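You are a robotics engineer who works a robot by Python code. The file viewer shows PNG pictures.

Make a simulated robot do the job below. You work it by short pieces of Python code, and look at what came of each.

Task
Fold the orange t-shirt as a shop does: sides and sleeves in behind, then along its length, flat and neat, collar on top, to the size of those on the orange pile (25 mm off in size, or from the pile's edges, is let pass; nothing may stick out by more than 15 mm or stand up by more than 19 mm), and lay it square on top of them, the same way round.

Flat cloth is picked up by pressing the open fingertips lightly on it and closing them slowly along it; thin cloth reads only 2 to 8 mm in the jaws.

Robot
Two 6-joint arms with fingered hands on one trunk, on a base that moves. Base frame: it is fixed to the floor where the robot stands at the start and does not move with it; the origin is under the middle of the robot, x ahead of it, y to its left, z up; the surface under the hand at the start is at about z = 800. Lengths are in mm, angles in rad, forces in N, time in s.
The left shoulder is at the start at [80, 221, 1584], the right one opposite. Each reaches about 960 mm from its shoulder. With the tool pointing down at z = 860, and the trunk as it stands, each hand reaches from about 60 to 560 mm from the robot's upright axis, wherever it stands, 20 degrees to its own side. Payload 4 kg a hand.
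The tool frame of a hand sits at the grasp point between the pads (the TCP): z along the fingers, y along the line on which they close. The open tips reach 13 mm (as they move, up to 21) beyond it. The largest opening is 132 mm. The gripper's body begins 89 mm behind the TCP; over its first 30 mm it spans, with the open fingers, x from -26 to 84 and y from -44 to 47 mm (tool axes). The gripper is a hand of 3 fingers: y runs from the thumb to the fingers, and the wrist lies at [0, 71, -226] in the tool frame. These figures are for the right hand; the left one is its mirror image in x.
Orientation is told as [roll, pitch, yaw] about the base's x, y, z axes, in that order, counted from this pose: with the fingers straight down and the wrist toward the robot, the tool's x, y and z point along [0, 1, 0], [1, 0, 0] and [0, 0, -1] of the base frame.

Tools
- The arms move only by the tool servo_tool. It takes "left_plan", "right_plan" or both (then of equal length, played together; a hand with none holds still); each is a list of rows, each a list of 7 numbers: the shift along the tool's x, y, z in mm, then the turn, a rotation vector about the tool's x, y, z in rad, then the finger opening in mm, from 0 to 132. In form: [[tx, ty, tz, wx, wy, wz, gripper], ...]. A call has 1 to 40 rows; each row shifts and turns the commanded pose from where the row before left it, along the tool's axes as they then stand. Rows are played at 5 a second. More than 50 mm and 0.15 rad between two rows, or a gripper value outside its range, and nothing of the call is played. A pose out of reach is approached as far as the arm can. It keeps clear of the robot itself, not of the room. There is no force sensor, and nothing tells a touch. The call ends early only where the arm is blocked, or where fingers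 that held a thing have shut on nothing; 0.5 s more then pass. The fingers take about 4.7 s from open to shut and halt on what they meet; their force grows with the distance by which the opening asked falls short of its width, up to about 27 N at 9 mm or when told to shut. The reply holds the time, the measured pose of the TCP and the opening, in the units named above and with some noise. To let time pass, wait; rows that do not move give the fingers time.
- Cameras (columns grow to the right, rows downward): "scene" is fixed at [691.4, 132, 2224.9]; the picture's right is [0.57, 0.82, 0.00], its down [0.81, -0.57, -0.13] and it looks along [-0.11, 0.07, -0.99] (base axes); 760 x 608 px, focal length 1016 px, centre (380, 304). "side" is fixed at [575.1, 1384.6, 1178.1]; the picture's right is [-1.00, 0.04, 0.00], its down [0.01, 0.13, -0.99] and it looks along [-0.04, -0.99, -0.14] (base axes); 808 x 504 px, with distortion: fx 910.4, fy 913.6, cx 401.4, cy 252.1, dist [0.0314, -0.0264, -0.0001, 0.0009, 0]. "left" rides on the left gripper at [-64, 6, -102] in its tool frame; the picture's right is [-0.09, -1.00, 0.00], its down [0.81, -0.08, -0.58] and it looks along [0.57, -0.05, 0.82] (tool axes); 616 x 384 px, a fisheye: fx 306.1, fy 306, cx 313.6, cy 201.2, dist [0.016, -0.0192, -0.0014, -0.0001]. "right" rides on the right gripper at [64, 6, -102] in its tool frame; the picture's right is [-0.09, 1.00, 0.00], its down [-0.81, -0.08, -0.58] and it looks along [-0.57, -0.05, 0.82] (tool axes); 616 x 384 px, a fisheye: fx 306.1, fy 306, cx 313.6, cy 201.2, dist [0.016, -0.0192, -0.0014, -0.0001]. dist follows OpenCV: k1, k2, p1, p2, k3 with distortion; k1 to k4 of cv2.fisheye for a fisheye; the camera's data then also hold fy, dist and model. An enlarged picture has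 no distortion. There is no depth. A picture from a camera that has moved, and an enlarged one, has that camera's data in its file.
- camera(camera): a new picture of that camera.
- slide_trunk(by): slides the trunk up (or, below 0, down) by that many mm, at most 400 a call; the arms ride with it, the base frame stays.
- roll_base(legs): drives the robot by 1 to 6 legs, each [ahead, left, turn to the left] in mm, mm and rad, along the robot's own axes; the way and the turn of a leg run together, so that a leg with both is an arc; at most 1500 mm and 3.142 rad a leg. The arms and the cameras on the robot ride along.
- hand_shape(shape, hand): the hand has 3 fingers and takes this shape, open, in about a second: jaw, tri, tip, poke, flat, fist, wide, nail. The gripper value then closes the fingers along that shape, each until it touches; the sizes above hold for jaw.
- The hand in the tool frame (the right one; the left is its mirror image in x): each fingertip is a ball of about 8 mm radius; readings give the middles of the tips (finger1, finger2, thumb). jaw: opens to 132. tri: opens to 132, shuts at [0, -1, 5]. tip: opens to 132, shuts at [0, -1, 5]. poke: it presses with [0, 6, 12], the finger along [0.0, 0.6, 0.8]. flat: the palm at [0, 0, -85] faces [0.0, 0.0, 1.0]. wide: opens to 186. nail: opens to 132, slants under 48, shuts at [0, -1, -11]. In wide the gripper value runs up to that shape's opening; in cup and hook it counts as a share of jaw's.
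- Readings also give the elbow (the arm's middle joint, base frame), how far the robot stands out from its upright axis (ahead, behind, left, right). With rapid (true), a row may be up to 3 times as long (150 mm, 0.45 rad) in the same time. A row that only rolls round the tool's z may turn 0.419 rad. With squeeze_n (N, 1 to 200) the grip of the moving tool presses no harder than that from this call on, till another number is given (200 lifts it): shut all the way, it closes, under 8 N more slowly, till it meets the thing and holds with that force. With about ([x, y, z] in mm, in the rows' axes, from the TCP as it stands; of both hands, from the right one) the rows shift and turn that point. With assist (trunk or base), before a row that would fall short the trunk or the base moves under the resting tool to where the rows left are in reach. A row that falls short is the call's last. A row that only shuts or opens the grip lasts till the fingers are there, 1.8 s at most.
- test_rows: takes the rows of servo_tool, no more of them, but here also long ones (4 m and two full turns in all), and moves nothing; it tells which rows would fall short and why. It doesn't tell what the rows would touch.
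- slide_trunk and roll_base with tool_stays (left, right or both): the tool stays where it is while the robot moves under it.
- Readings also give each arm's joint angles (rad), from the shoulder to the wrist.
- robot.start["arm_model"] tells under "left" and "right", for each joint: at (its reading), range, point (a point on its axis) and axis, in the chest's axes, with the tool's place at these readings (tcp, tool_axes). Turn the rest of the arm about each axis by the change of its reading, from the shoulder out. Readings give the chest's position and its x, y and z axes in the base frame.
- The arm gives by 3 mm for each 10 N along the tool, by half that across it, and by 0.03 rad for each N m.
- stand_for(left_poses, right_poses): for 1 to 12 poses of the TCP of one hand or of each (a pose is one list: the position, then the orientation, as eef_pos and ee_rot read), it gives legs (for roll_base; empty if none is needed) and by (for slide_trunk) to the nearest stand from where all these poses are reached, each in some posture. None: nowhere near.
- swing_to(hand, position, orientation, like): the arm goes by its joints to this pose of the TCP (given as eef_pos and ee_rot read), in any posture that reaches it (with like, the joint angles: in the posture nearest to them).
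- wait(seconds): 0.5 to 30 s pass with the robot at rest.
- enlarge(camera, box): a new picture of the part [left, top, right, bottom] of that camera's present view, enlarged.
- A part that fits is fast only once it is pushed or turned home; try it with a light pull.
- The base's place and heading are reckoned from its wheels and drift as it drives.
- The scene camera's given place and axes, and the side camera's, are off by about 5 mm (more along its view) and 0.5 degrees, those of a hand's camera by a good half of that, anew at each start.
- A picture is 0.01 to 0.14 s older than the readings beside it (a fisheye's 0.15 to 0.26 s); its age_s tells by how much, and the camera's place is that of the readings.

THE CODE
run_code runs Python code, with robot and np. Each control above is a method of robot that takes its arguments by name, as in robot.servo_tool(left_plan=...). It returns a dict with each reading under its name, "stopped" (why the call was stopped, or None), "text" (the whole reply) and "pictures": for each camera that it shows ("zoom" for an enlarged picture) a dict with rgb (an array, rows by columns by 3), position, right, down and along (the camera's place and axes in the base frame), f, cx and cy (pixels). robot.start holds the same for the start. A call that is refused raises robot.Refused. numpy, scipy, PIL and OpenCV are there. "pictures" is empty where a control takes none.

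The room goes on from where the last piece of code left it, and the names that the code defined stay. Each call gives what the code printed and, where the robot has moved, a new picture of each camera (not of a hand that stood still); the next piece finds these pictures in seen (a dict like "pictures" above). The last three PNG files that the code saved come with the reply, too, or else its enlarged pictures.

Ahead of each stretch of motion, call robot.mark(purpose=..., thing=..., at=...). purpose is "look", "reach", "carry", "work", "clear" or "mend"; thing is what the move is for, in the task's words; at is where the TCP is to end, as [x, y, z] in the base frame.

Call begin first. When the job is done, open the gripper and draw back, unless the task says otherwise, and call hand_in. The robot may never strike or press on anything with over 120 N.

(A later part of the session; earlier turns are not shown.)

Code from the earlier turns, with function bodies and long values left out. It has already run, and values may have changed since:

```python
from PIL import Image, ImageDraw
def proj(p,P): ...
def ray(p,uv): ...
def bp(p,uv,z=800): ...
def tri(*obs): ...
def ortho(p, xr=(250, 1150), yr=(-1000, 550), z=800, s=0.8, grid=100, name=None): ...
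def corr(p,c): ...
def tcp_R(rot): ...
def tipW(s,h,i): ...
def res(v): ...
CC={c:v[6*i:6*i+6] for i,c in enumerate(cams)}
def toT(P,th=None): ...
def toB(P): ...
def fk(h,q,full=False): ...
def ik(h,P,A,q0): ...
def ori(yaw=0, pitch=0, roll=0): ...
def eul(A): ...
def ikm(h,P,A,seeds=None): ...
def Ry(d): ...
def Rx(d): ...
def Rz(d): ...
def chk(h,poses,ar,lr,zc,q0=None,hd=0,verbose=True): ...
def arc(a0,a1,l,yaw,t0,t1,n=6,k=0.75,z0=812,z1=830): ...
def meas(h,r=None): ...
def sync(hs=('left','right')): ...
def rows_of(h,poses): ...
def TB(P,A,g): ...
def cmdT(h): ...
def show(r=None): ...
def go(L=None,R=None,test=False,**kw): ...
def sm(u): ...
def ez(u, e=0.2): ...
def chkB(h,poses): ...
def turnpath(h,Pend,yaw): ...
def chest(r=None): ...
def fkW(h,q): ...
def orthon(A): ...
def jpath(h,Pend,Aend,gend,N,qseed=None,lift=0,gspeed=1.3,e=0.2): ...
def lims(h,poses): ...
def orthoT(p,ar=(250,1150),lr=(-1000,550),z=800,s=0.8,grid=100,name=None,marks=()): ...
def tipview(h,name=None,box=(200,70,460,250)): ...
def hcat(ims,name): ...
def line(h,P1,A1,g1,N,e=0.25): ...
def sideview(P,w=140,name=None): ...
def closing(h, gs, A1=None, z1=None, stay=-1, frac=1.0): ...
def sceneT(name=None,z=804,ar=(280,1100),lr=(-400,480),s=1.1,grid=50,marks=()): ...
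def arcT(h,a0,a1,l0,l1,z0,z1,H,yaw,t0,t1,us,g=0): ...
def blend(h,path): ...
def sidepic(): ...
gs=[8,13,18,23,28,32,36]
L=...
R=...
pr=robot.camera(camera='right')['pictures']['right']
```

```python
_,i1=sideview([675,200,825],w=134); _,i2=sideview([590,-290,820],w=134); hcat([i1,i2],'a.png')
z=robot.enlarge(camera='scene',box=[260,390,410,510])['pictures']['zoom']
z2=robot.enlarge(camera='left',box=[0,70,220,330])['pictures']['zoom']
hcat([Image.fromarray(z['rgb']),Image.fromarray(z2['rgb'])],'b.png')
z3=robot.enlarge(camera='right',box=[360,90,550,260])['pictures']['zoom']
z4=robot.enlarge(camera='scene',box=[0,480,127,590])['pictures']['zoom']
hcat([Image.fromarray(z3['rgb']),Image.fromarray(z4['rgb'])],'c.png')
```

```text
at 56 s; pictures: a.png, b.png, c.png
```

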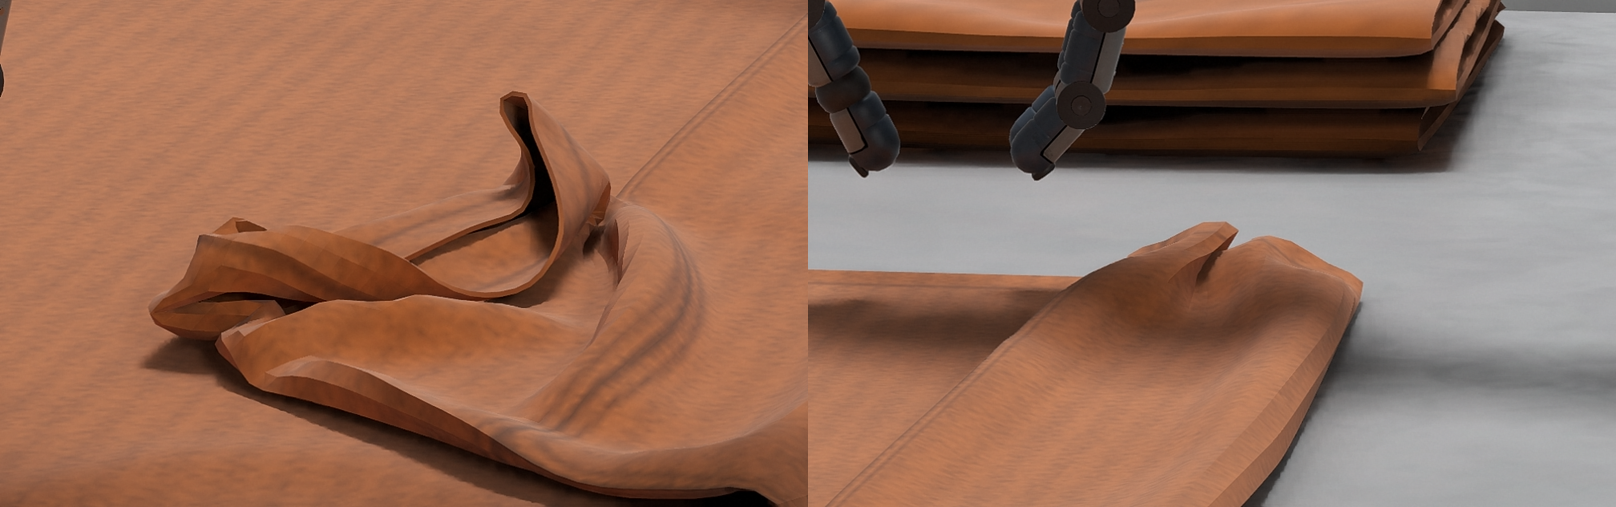

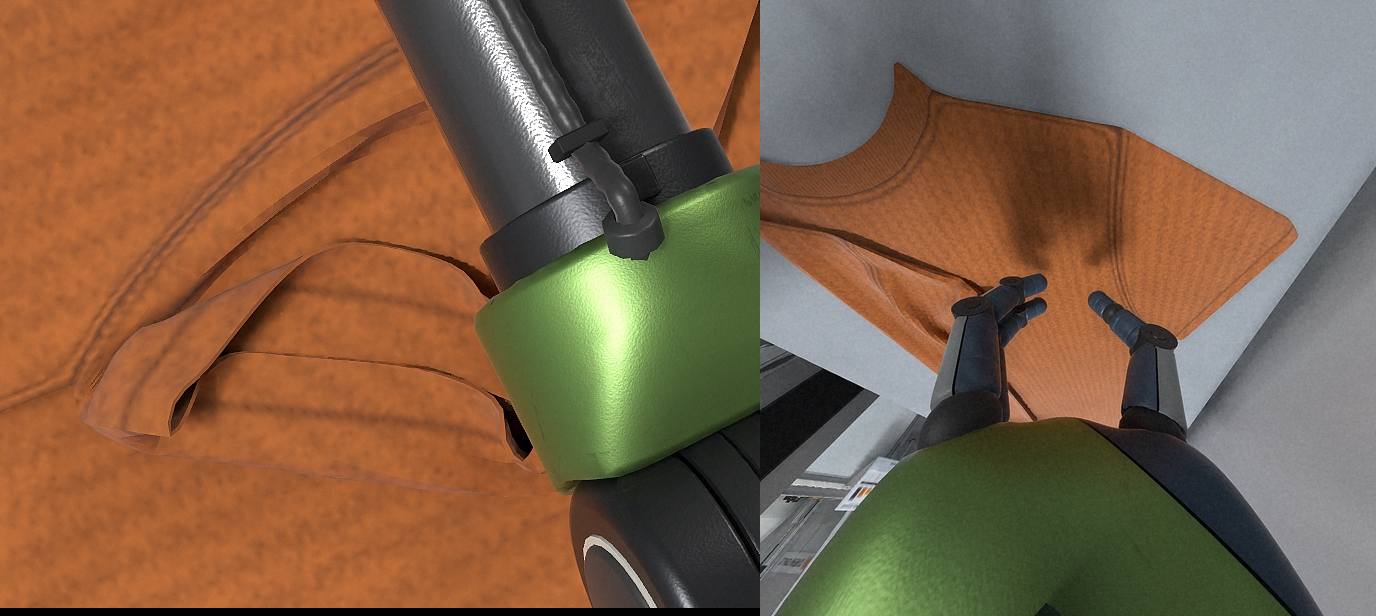

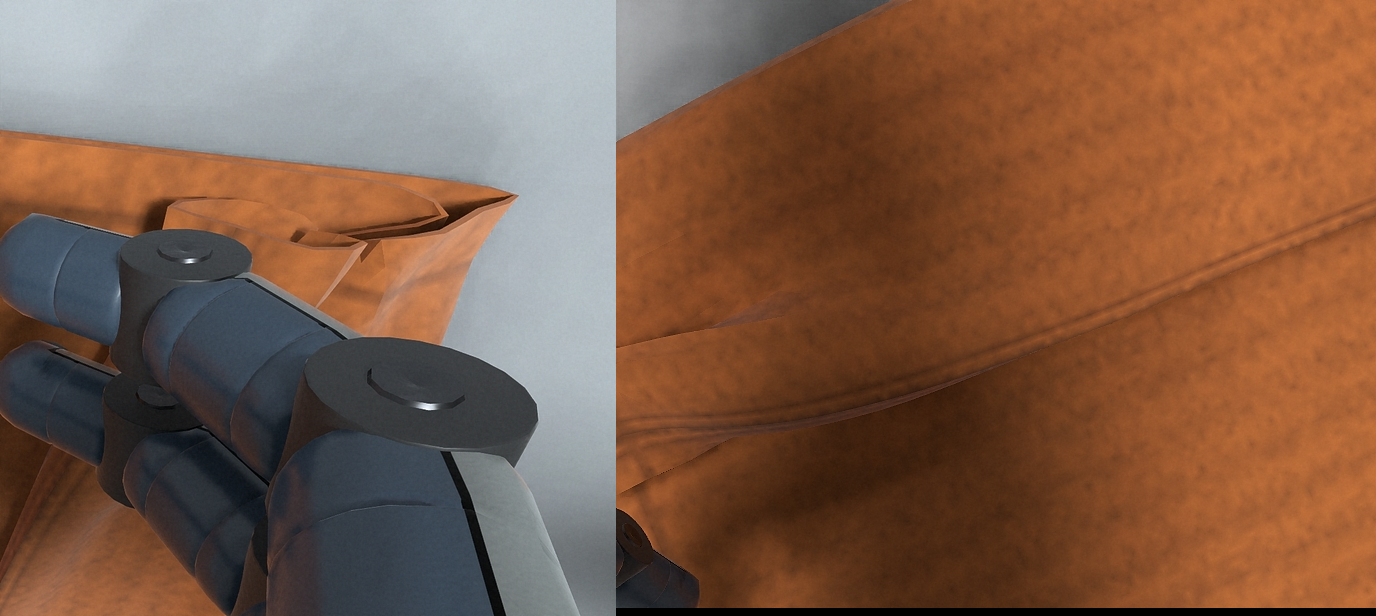

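```python
zc_=corr(z,CC['scene'])
orthoT(zc_,(560,780),(60,290),z=822,s=3,grid=20,name='c.png')
robot.mark(purpose='mend',thing='curled cuff and hem corner of the orange t-shirt',at=[float(x) for x in toB([635,205,865])])
L=line('left',[640,208,880],ori(149),60,8)
R=line('right',[580,-292,865],ori(-172),36,8)
chkB('left',L); chkB('right',R)
r=go(L,R)
z1=robot.enlarge(camera='left',box=[200,50,480,330])['pictures']['zoom']; z2=robot.enlarge(camera='right',box=[220,40,400,220])['pictures']['zoom']
hcat([Image.fromarray(z1['rgb']),Image.fromarray(z2['rgb'])],'a.png')
hcat([orthoT(z1,(560,780),(60,290),z=818,s=3,grid=20),orthoT(z2,(510,680),(-350,-200),z=814,s=4,grid=20)],'b.png')
```

```text
left 3 [757.  86. 870.] err 0.0 [ 0.05  0.42  0.    1.44  0.32 -1.23  2.65] elbow [ 269.  230. 1036.]
left 7 [667.  93. 880.] err 0.0 [ 0.05  0.2   0.    1.79  0.37 -1.39  2.6 ] elbow [ 193.  227. 1003.]
right 3 [ 567. -397.  862.] err 0.0 [ 0.2   0.16  0.    1.78  0.25 -1.29  2.78] elbow [ 178. -240.  998.]
right 7 [ 520. -389.  865.] err 0.0 [ 0.22  0.04  0.    1.94  0.24 -1.32  2.8 ] elbow [ 134. -232.  989.]
t 58.5 stopped None base [58.7, -5.7, -0.181] chest [61.8, -6.0, 1361.8]
left T [640.1 207.3 880.3] cmd [640. 208. 880.] rpy [ -0.1   0.  149. ] dA 0.002 g 59.6 tips [[-11.7, 38.0, 4.4], [12.6, 37.3, 5.4], [-0.7, -39.3, 3.7]] q [0.047, 0.195, 0.0, 1.799, 0.367, -1.393, 2.606]
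right T [ 580.  -292.2  863.5] cmd [ 580. -292.  865.] rpy [   0.     0.2 -171.7] dA 0.006 g 35.9 tips [[12.3, 25.9, 4.5], [-12.3, 25.5, 5.3], [0.0, -26.7, 4.3]] q [0.223, 0.033, 0.0, 1.948, 0.248, -1.319, 2.787]
at 59 s; pictures: scene, right, left, side, c.png, a.png, b.png
```

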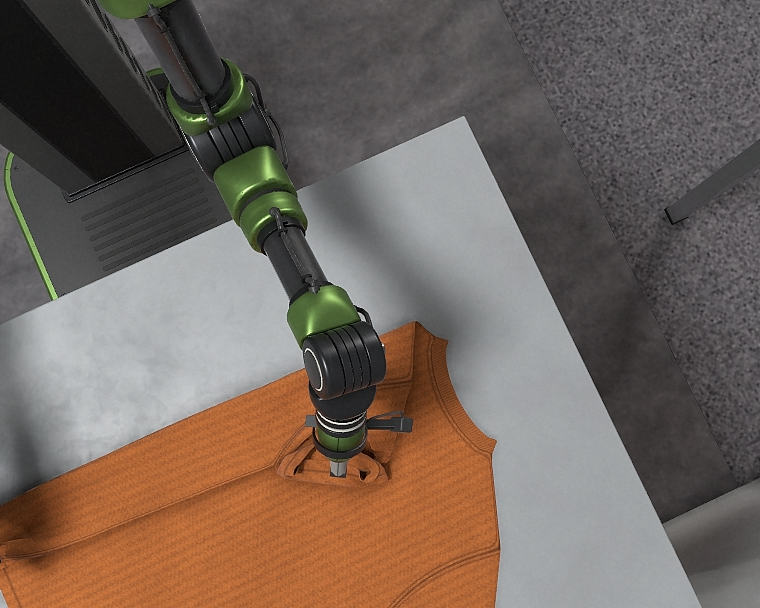

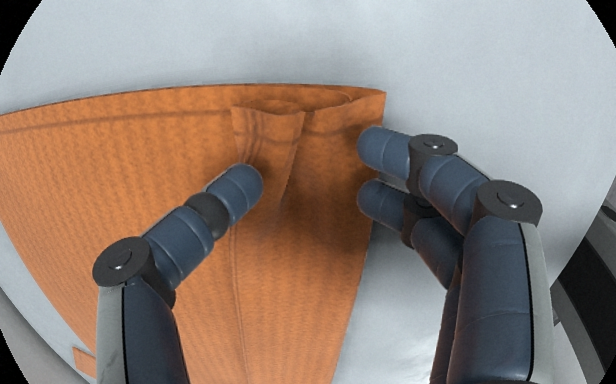

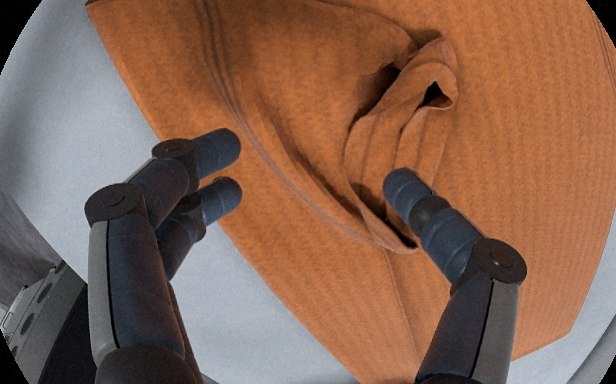

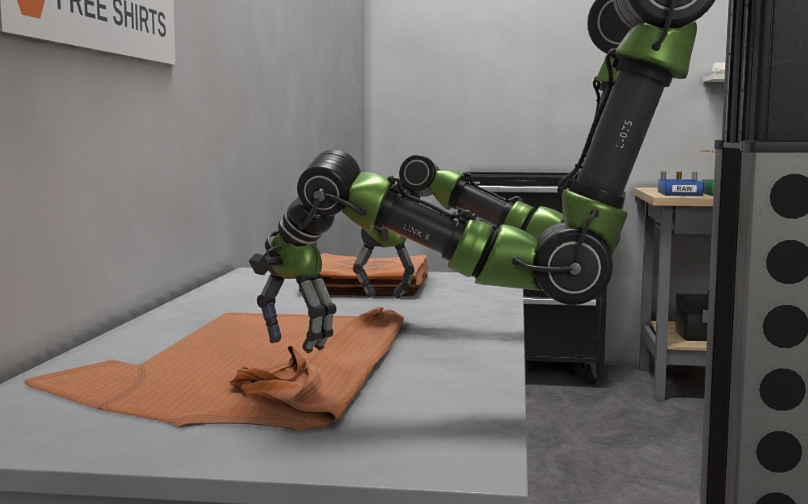

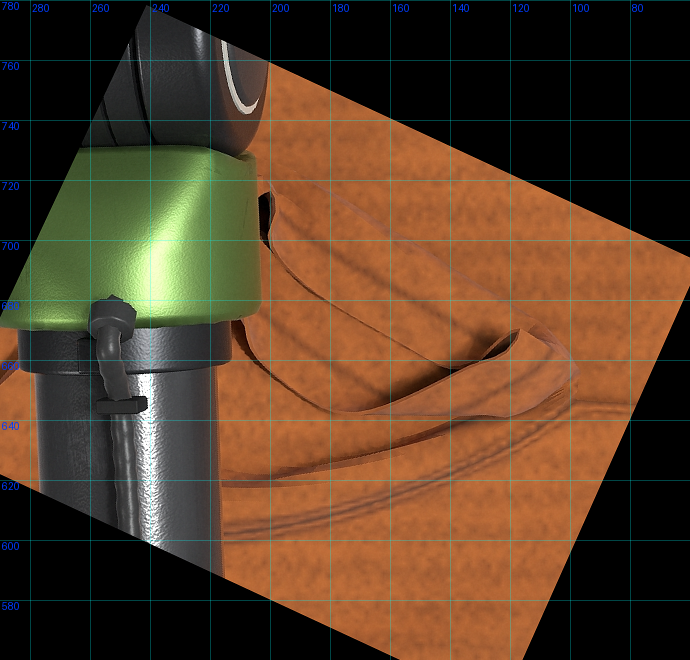

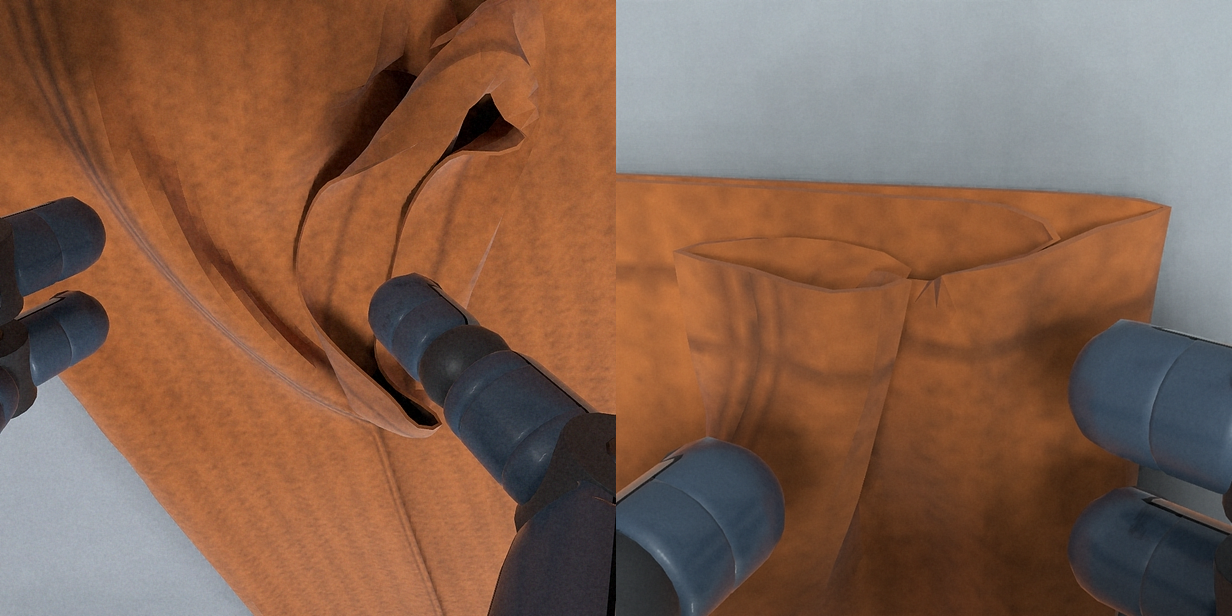

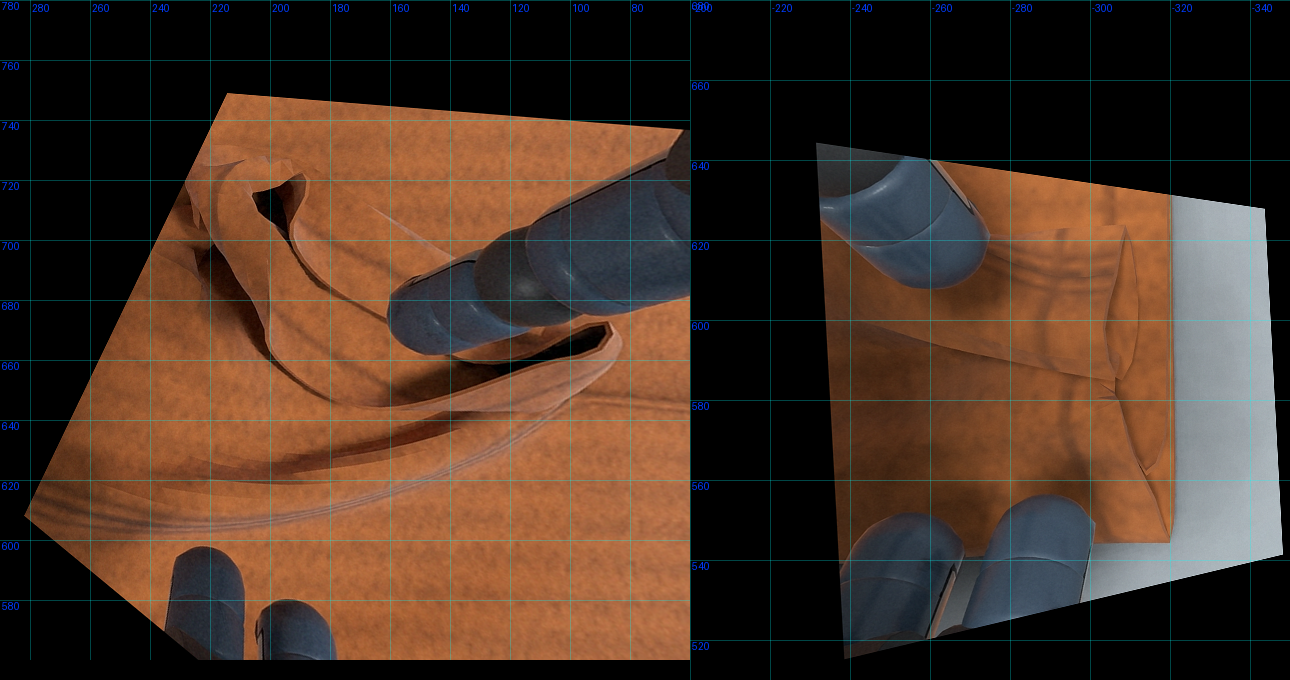

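```python
L=line('left',[614.5,194,842],ori(149),20,7)+[TB([614.5,194,z],ori(149),20) for z in(833,826,822,820)]
R=line('right',[582,-295,845],ori(-173),36,7)+[TB([582,-295,z],ori(-173),36) for z in(835,827,822,820)]
r=go(L,R)
_,i1=sideview([650,200,825],w=134); _,i2=sideview([590,-290,820],w=134); hcat([i1,i2],'a.png')
```

```text
t 61.3 stopped None base [58.7, -5.7, -0.181] chest [61.3, -5.9, 1361.9]
left T [614.5 193.8 820.2] cmd [614.5 194.  820. ] rpy [ -0.1   0.  149. ] dA 0.002 g 19.6 tips [[-11.8, 16.9, 5.1], [11.7, 18.6, 5.1], [-0.9, -19.0, 4.0]] q [0.017, 0.093, 0.0, 1.749, 0.363, -1.241, 2.578]
right T [ 582.2 -295.3  819.1] cmd [ 582. -295.  820.] rpy [  -0.1    0.1 -172.7] dA 0.006 g 35.9 tips [[12.3, 25.9, 4.5], [-12.3, 25.5, 5.3], [0.0, -26.7, 4.3]] q [0.227, 0.014, 0.0, 1.836, 0.248, -1.194, 2.768]
at 61 s; pictures: scene, right, left, side, a.png
```

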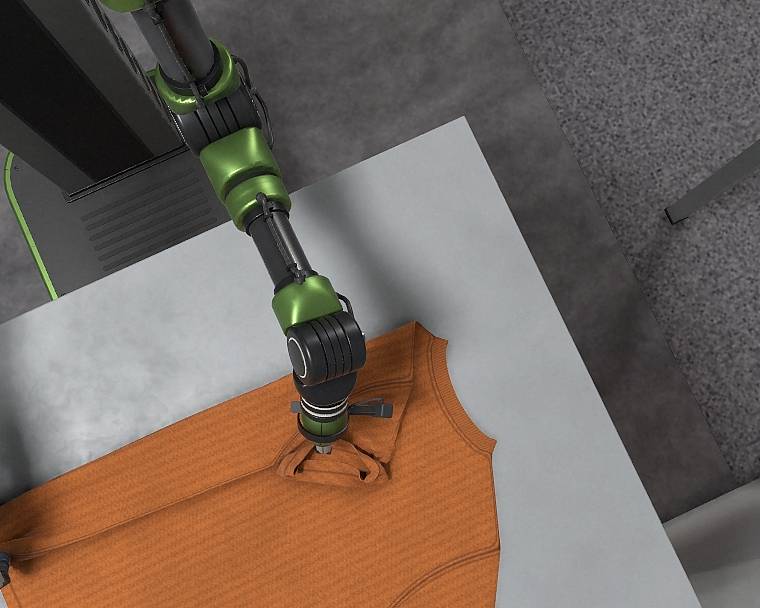

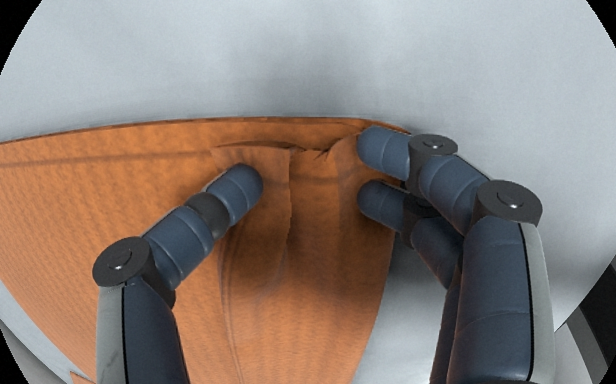

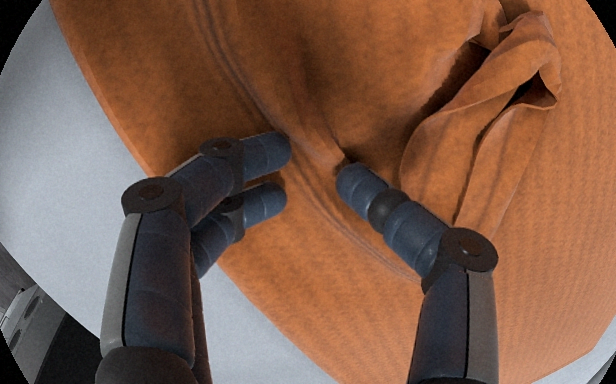

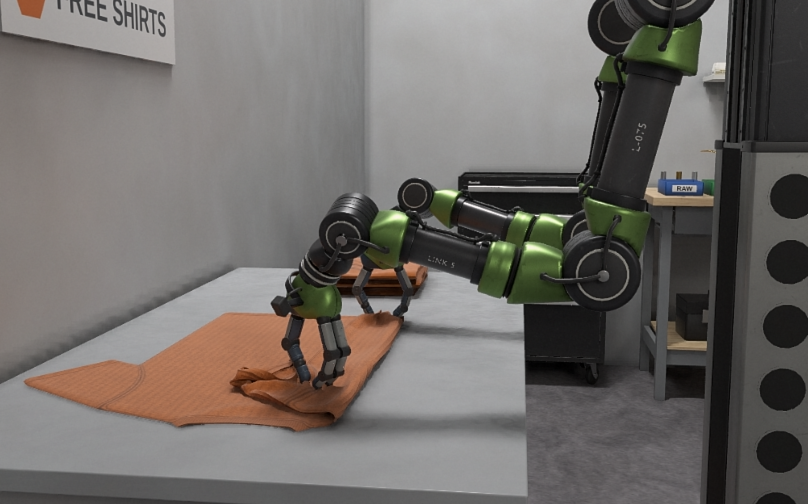

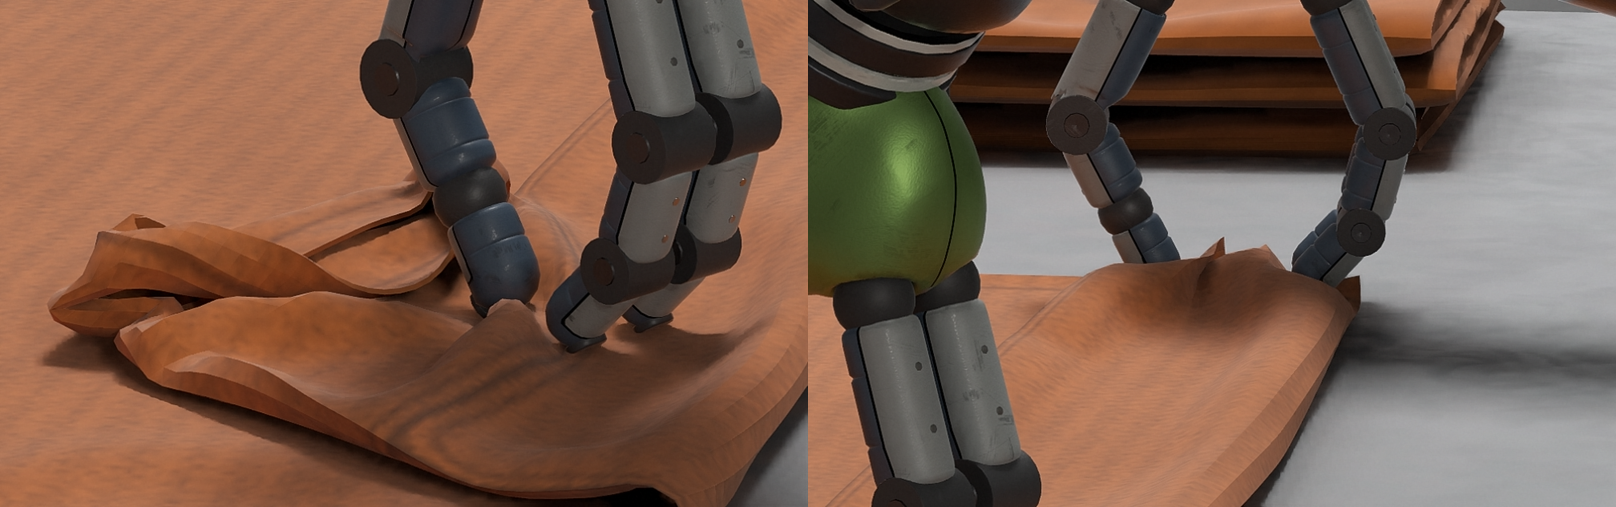

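```python
robot.mark(purpose='mend',thing='curled cuff and hem corner of the orange t-shirt',at=[float(x) for x in toB([650,173,818])])
gl=[20]+list(np.linspace(25,100,16)); gr=[36]+list(np.linspace(39,84,16))
r=go(closing('left',gl,None,818,stay=1),closing('right',gr,None,819,stay=1))
_,i1=sideview([680,200,825],w=134); _,i2=sideview([600,-290,820],w=134); hcat([i1,i2],'a.png')
```

```text
t 65.4 stopped None base [58.7, -5.7, -0.181] chest [61.5, -6.0, 1361.9]
left T [649.  172.6 818.9] cmd [648.8 173.4 818. ] rpy [ -0.1   0.  149. ] dA 0.002 g 91.4 tips [[-12.0, 51.8, 6.0], [12.0, 51.9, 6.4], [-0.6, -49.8, 4.6]] q [-0.031, 0.182, 0.0, 1.632, 0.339, -1.199, 2.615]
right T [ 605.7 -292.3  818. ] cmd [ 605.8 -292.1  819. ] rpy [  -0.1    0.1 -172.7] dA 0.006 g 84.7 tips [[11.8, 49.0, 4.2], [-12.0, 49.4, 4.8], [0.2, -53.5, 4.3]] q [0.206, 0.072, 0.0, 1.766, 0.237, -1.176, 2.786]
at 66 s; pictures: scene, right, left, side, a.png
```

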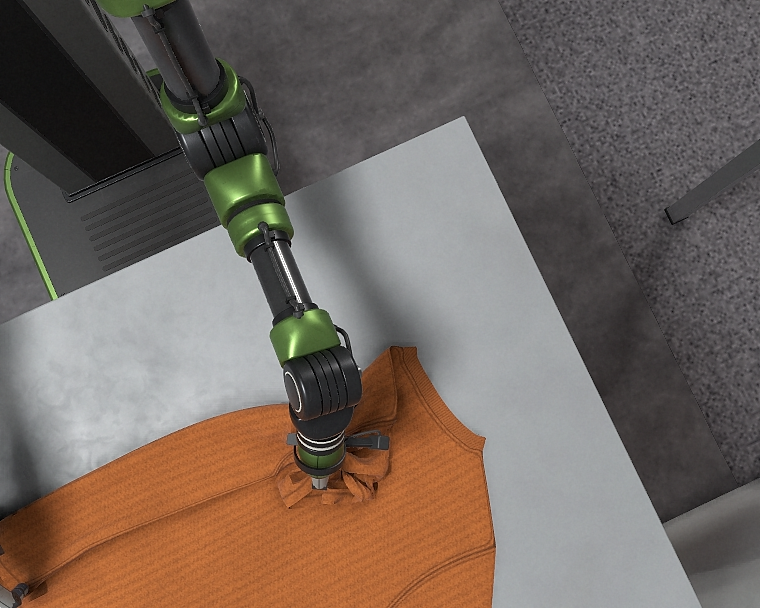

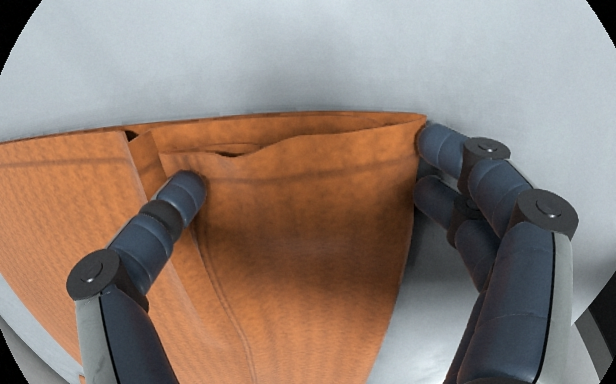

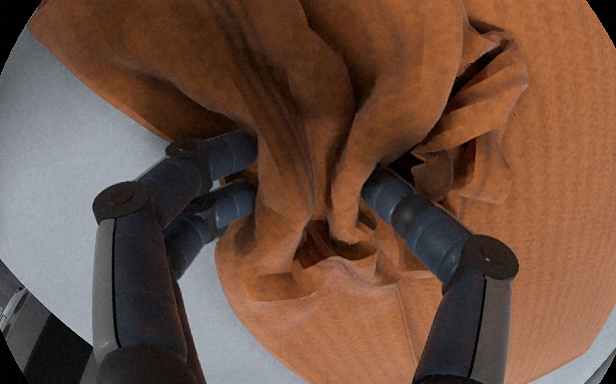

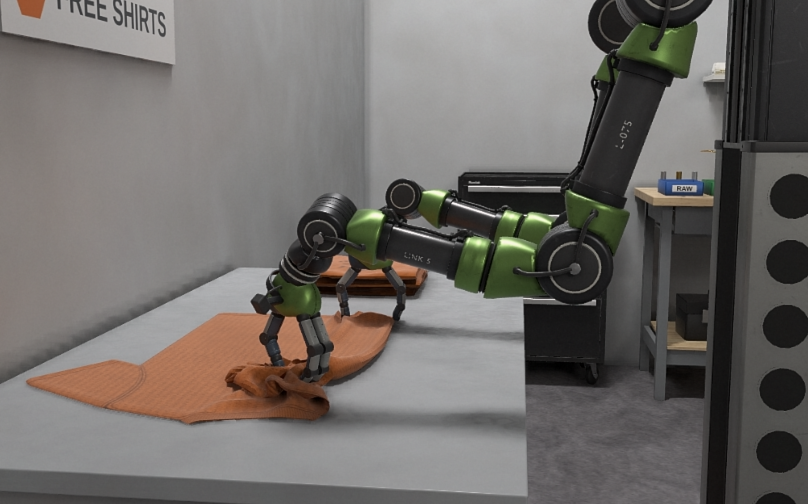

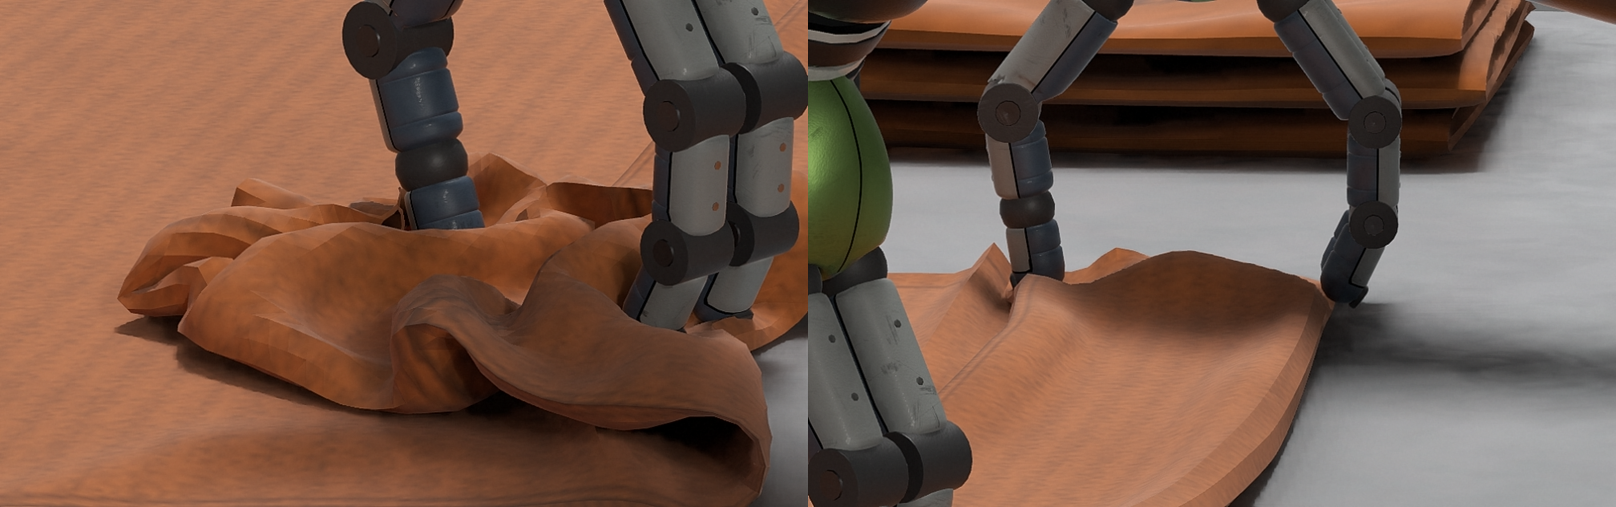

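```python
sceneT('a.png',ar=(450,1000),s=1.3,marks=[(592,388),(745,388),(546,360),(535,-100)])
_,i1=sideview([680,100,820],w=330,name='b.png')
z1=robot.enlarge(camera='left',box=[190,0,540,330])['pictures']['zoom']; z2=robot.enlarge(camera='right',box=[100,90,450,330])['pictures']['zoom']
hcat([Image.fromarray(z1['rgb']),Image.fromarray(z2['rgb'])],'c.png')
```

```text
at 67 s; pictures: a.png, b.png, c.png
```

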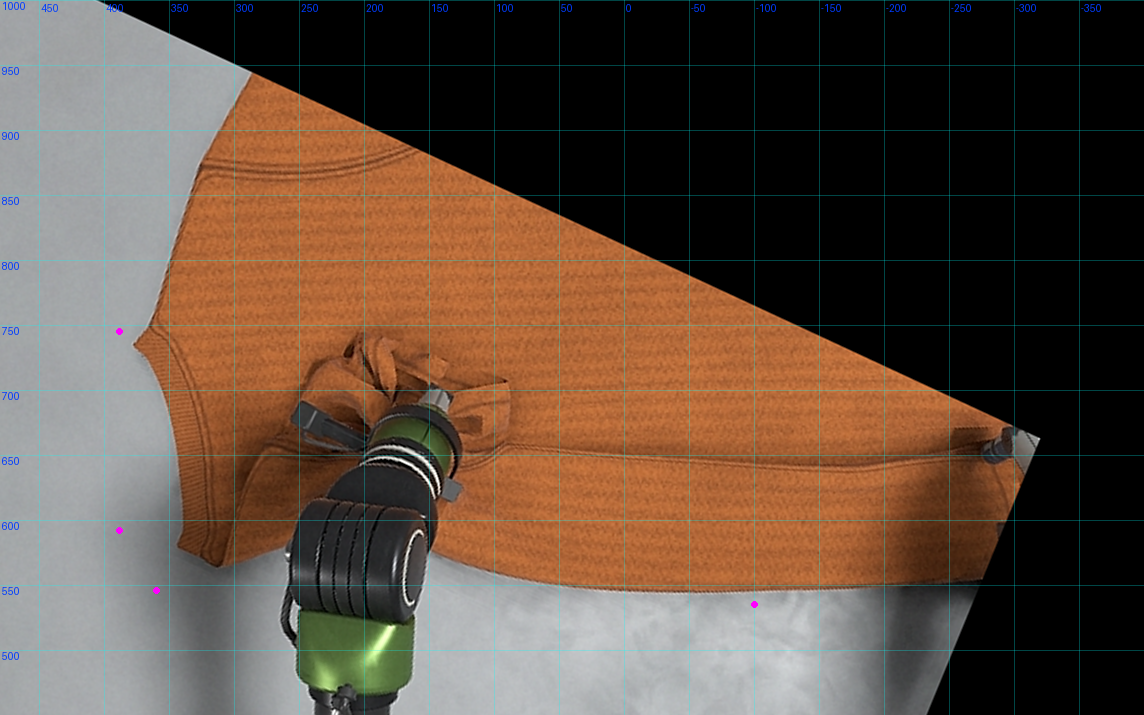

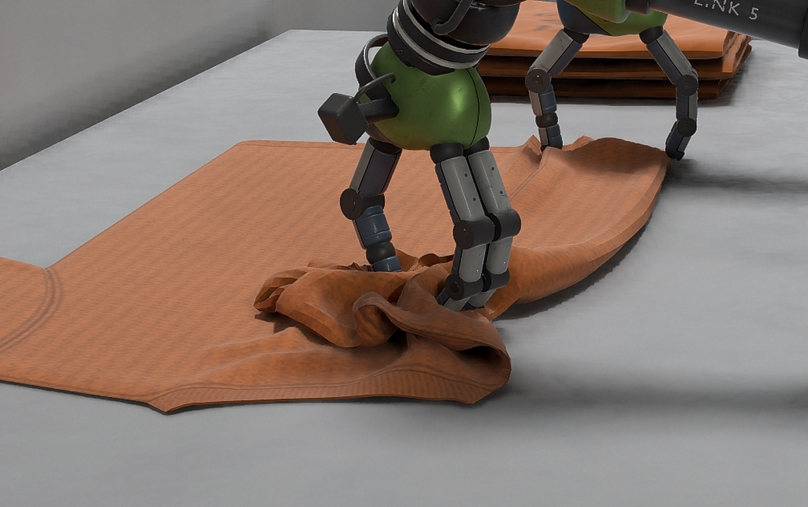

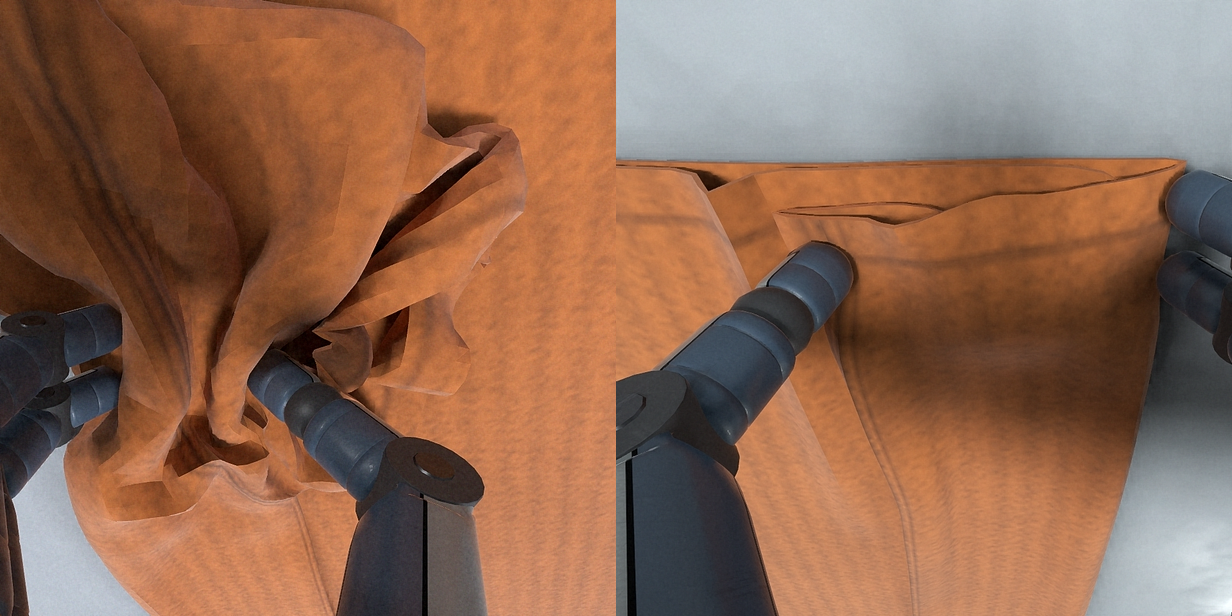

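```python
robot.mark(purpose='mend',thing='dragged near side of the orange t-shirt',at=[float(x) for x in toB([600,203,819])])
P,A,g=cmdT('left'); P2,A2,g2=cmdT('right')
L=line('left',P+[-47,31,1],A,90,10); R=line('right',P2+[-20,-4,0],A2,84,10)
r=go(L,R)
sceneT('a.png',ar=(450,1000),s=1.3,marks=[(592,388),(745,388),(546,360),(535,-100)])
_,i1=sideview([680,100,820],w=330,name='b.png')
```

```text
t 69.6 stopped None base [58.7, -5.7, -0.181] chest [61.2, -5.9, 1361.9]
left T [602.  203.9 818.9] cmd [601.8 204.4 819. ] rpy [ -0.1  -0.1 149. ] dA 0.003 g 38.9 tips [[-11.8, 27.1, 5.2], [12.2, 27.0, 5.0], [-0.3, -26.1, 4.4]] q [0.042, 0.059, 0.0, 1.785, 0.377, -1.251, 2.555]
right T [ 585.8 -296.3  818. ] cmd [ 585.8 -296.1  819. ] rpy [  -0.1    0.1 -172.7] dA 0.006 g 82.9 tips [[11.8, 49.0, 4.2], [-12.0, 49.4, 4.8], [0.2, -50.3, 3.2]] q [0.227, 0.024, 0.0, 1.822, 0.25, -1.189, 2.766]
at 70 s; pictures: scene, right, left, side, a.png, b.png
```

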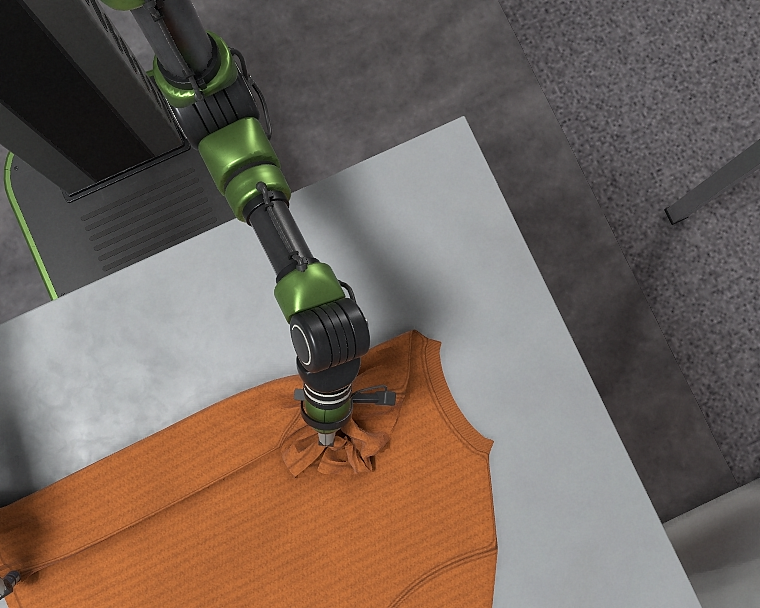

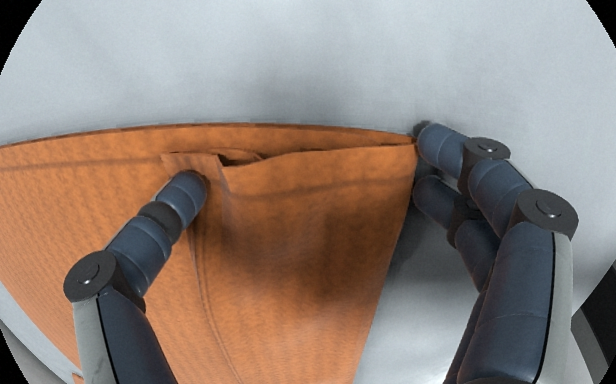

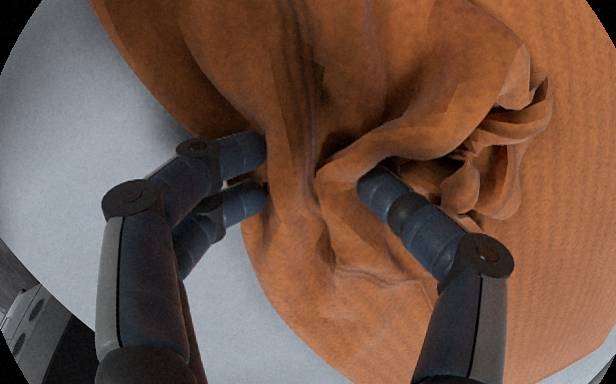

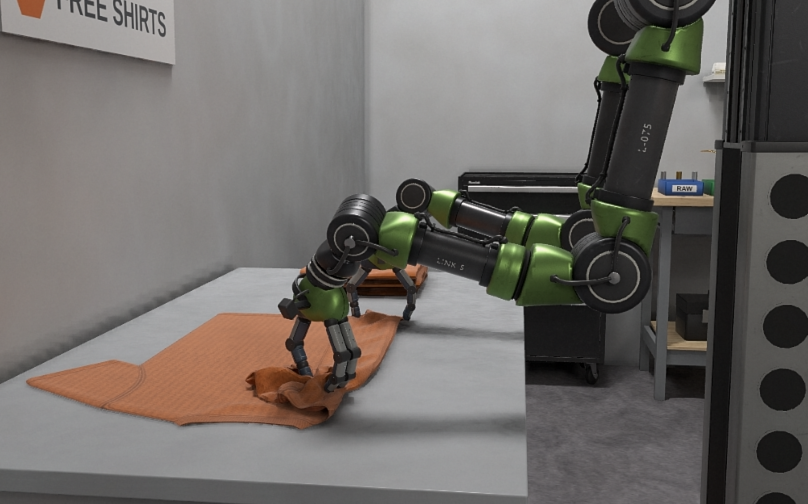

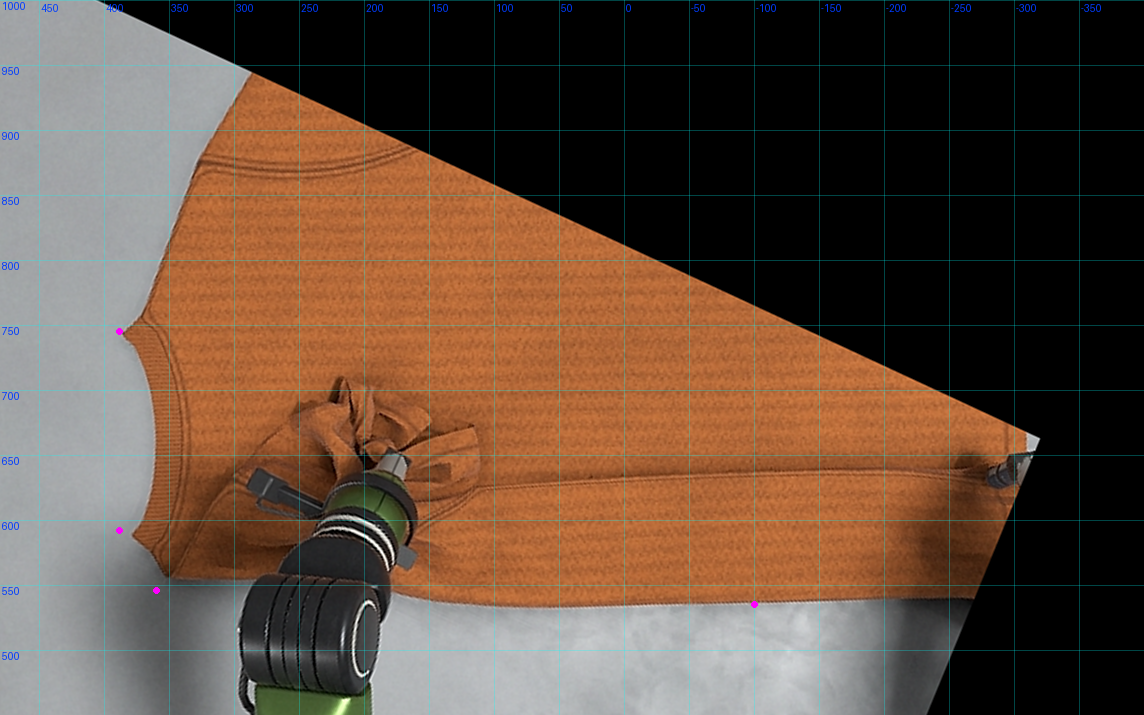

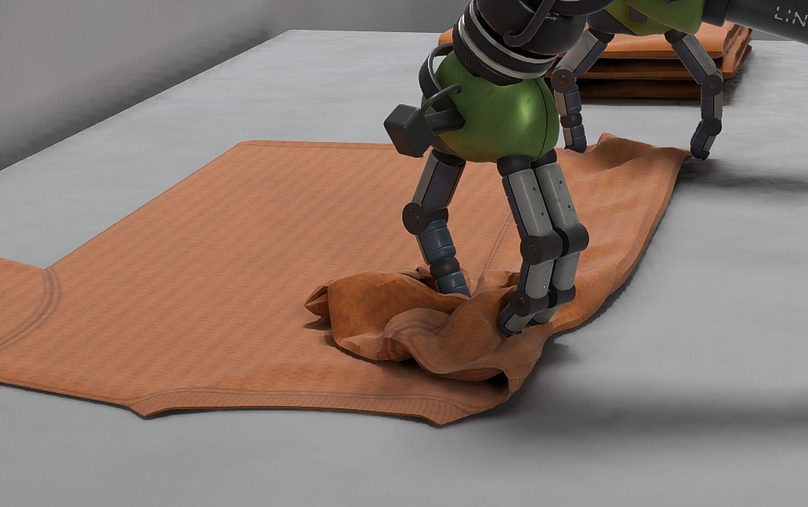

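```python
robot.mark(purpose='mend',thing='bunched sleeve of the orange t-shirt',at=[float(x) for x in toB([625,210,890])])
P,A,g=cmdT('left'); P2,A2,g2=cmdT('right')
zs=[0,0,1,3,6,10,16,24,34,46,58,68,72]
L=[TB(P+[0,0,dz],A,120) for dz in zs]
R=[TB(P2+[0,0,dz],A2,90) for dz in [2,5,9,14,20,26,32,38,44,48,50,51,51]]
r=go(L,R)
sceneT('a.png',ar=(450,1000),s=1.3,marks=[(592,388),(745,388),(546,360),(535,-100)])
_,i1=sideview([680,100,820],w=260,name='b.png')
z1=robot.enlarge(camera='left',box=[160,0,500,300])['pictures']['zoom']; z2=robot.enlarge(camera='right',box=[190,40,430,280])['pictures']['zoom']
hcat([Image.fromarray(z1['rgb']),Image.fromarray(z2['rgb'])],'c.png')
```

```text
t 72.6 stopped None base [58.7, -5.7, -0.181] chest [61.6, -5.9, 1361.8]
left T [601.9 203.9 890.2] cmd [601.8 204.4 891. ] rpy [ -0.1  -0.1 149. ] dA 0.003 g 119.9 tips [[-11.7, 67.6, 5.9], [11.4, 66.8, 5.5], [0.0, -69.1, 4.5]] q [0.042, 0.108, 0.0, 1.941, 0.361, -1.443, 2.63]
right T [ 586.4 -295.8  868.5] cmd [ 585.8 -296.1  870. ] rpy [  -0.1    0.1 -172.7] dA 0.006 g 89.2 tips [[12.0, 53.0, 5.4], [-12.1, 52.5, 5.0], [0.5, -53.9, 4.0]] q [0.227, 0.056, 0.0, 1.937, 0.237, -1.33, 2.805]
at 73 s; pictures: scene, right, left, side, a.png, b.png, c.png
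```

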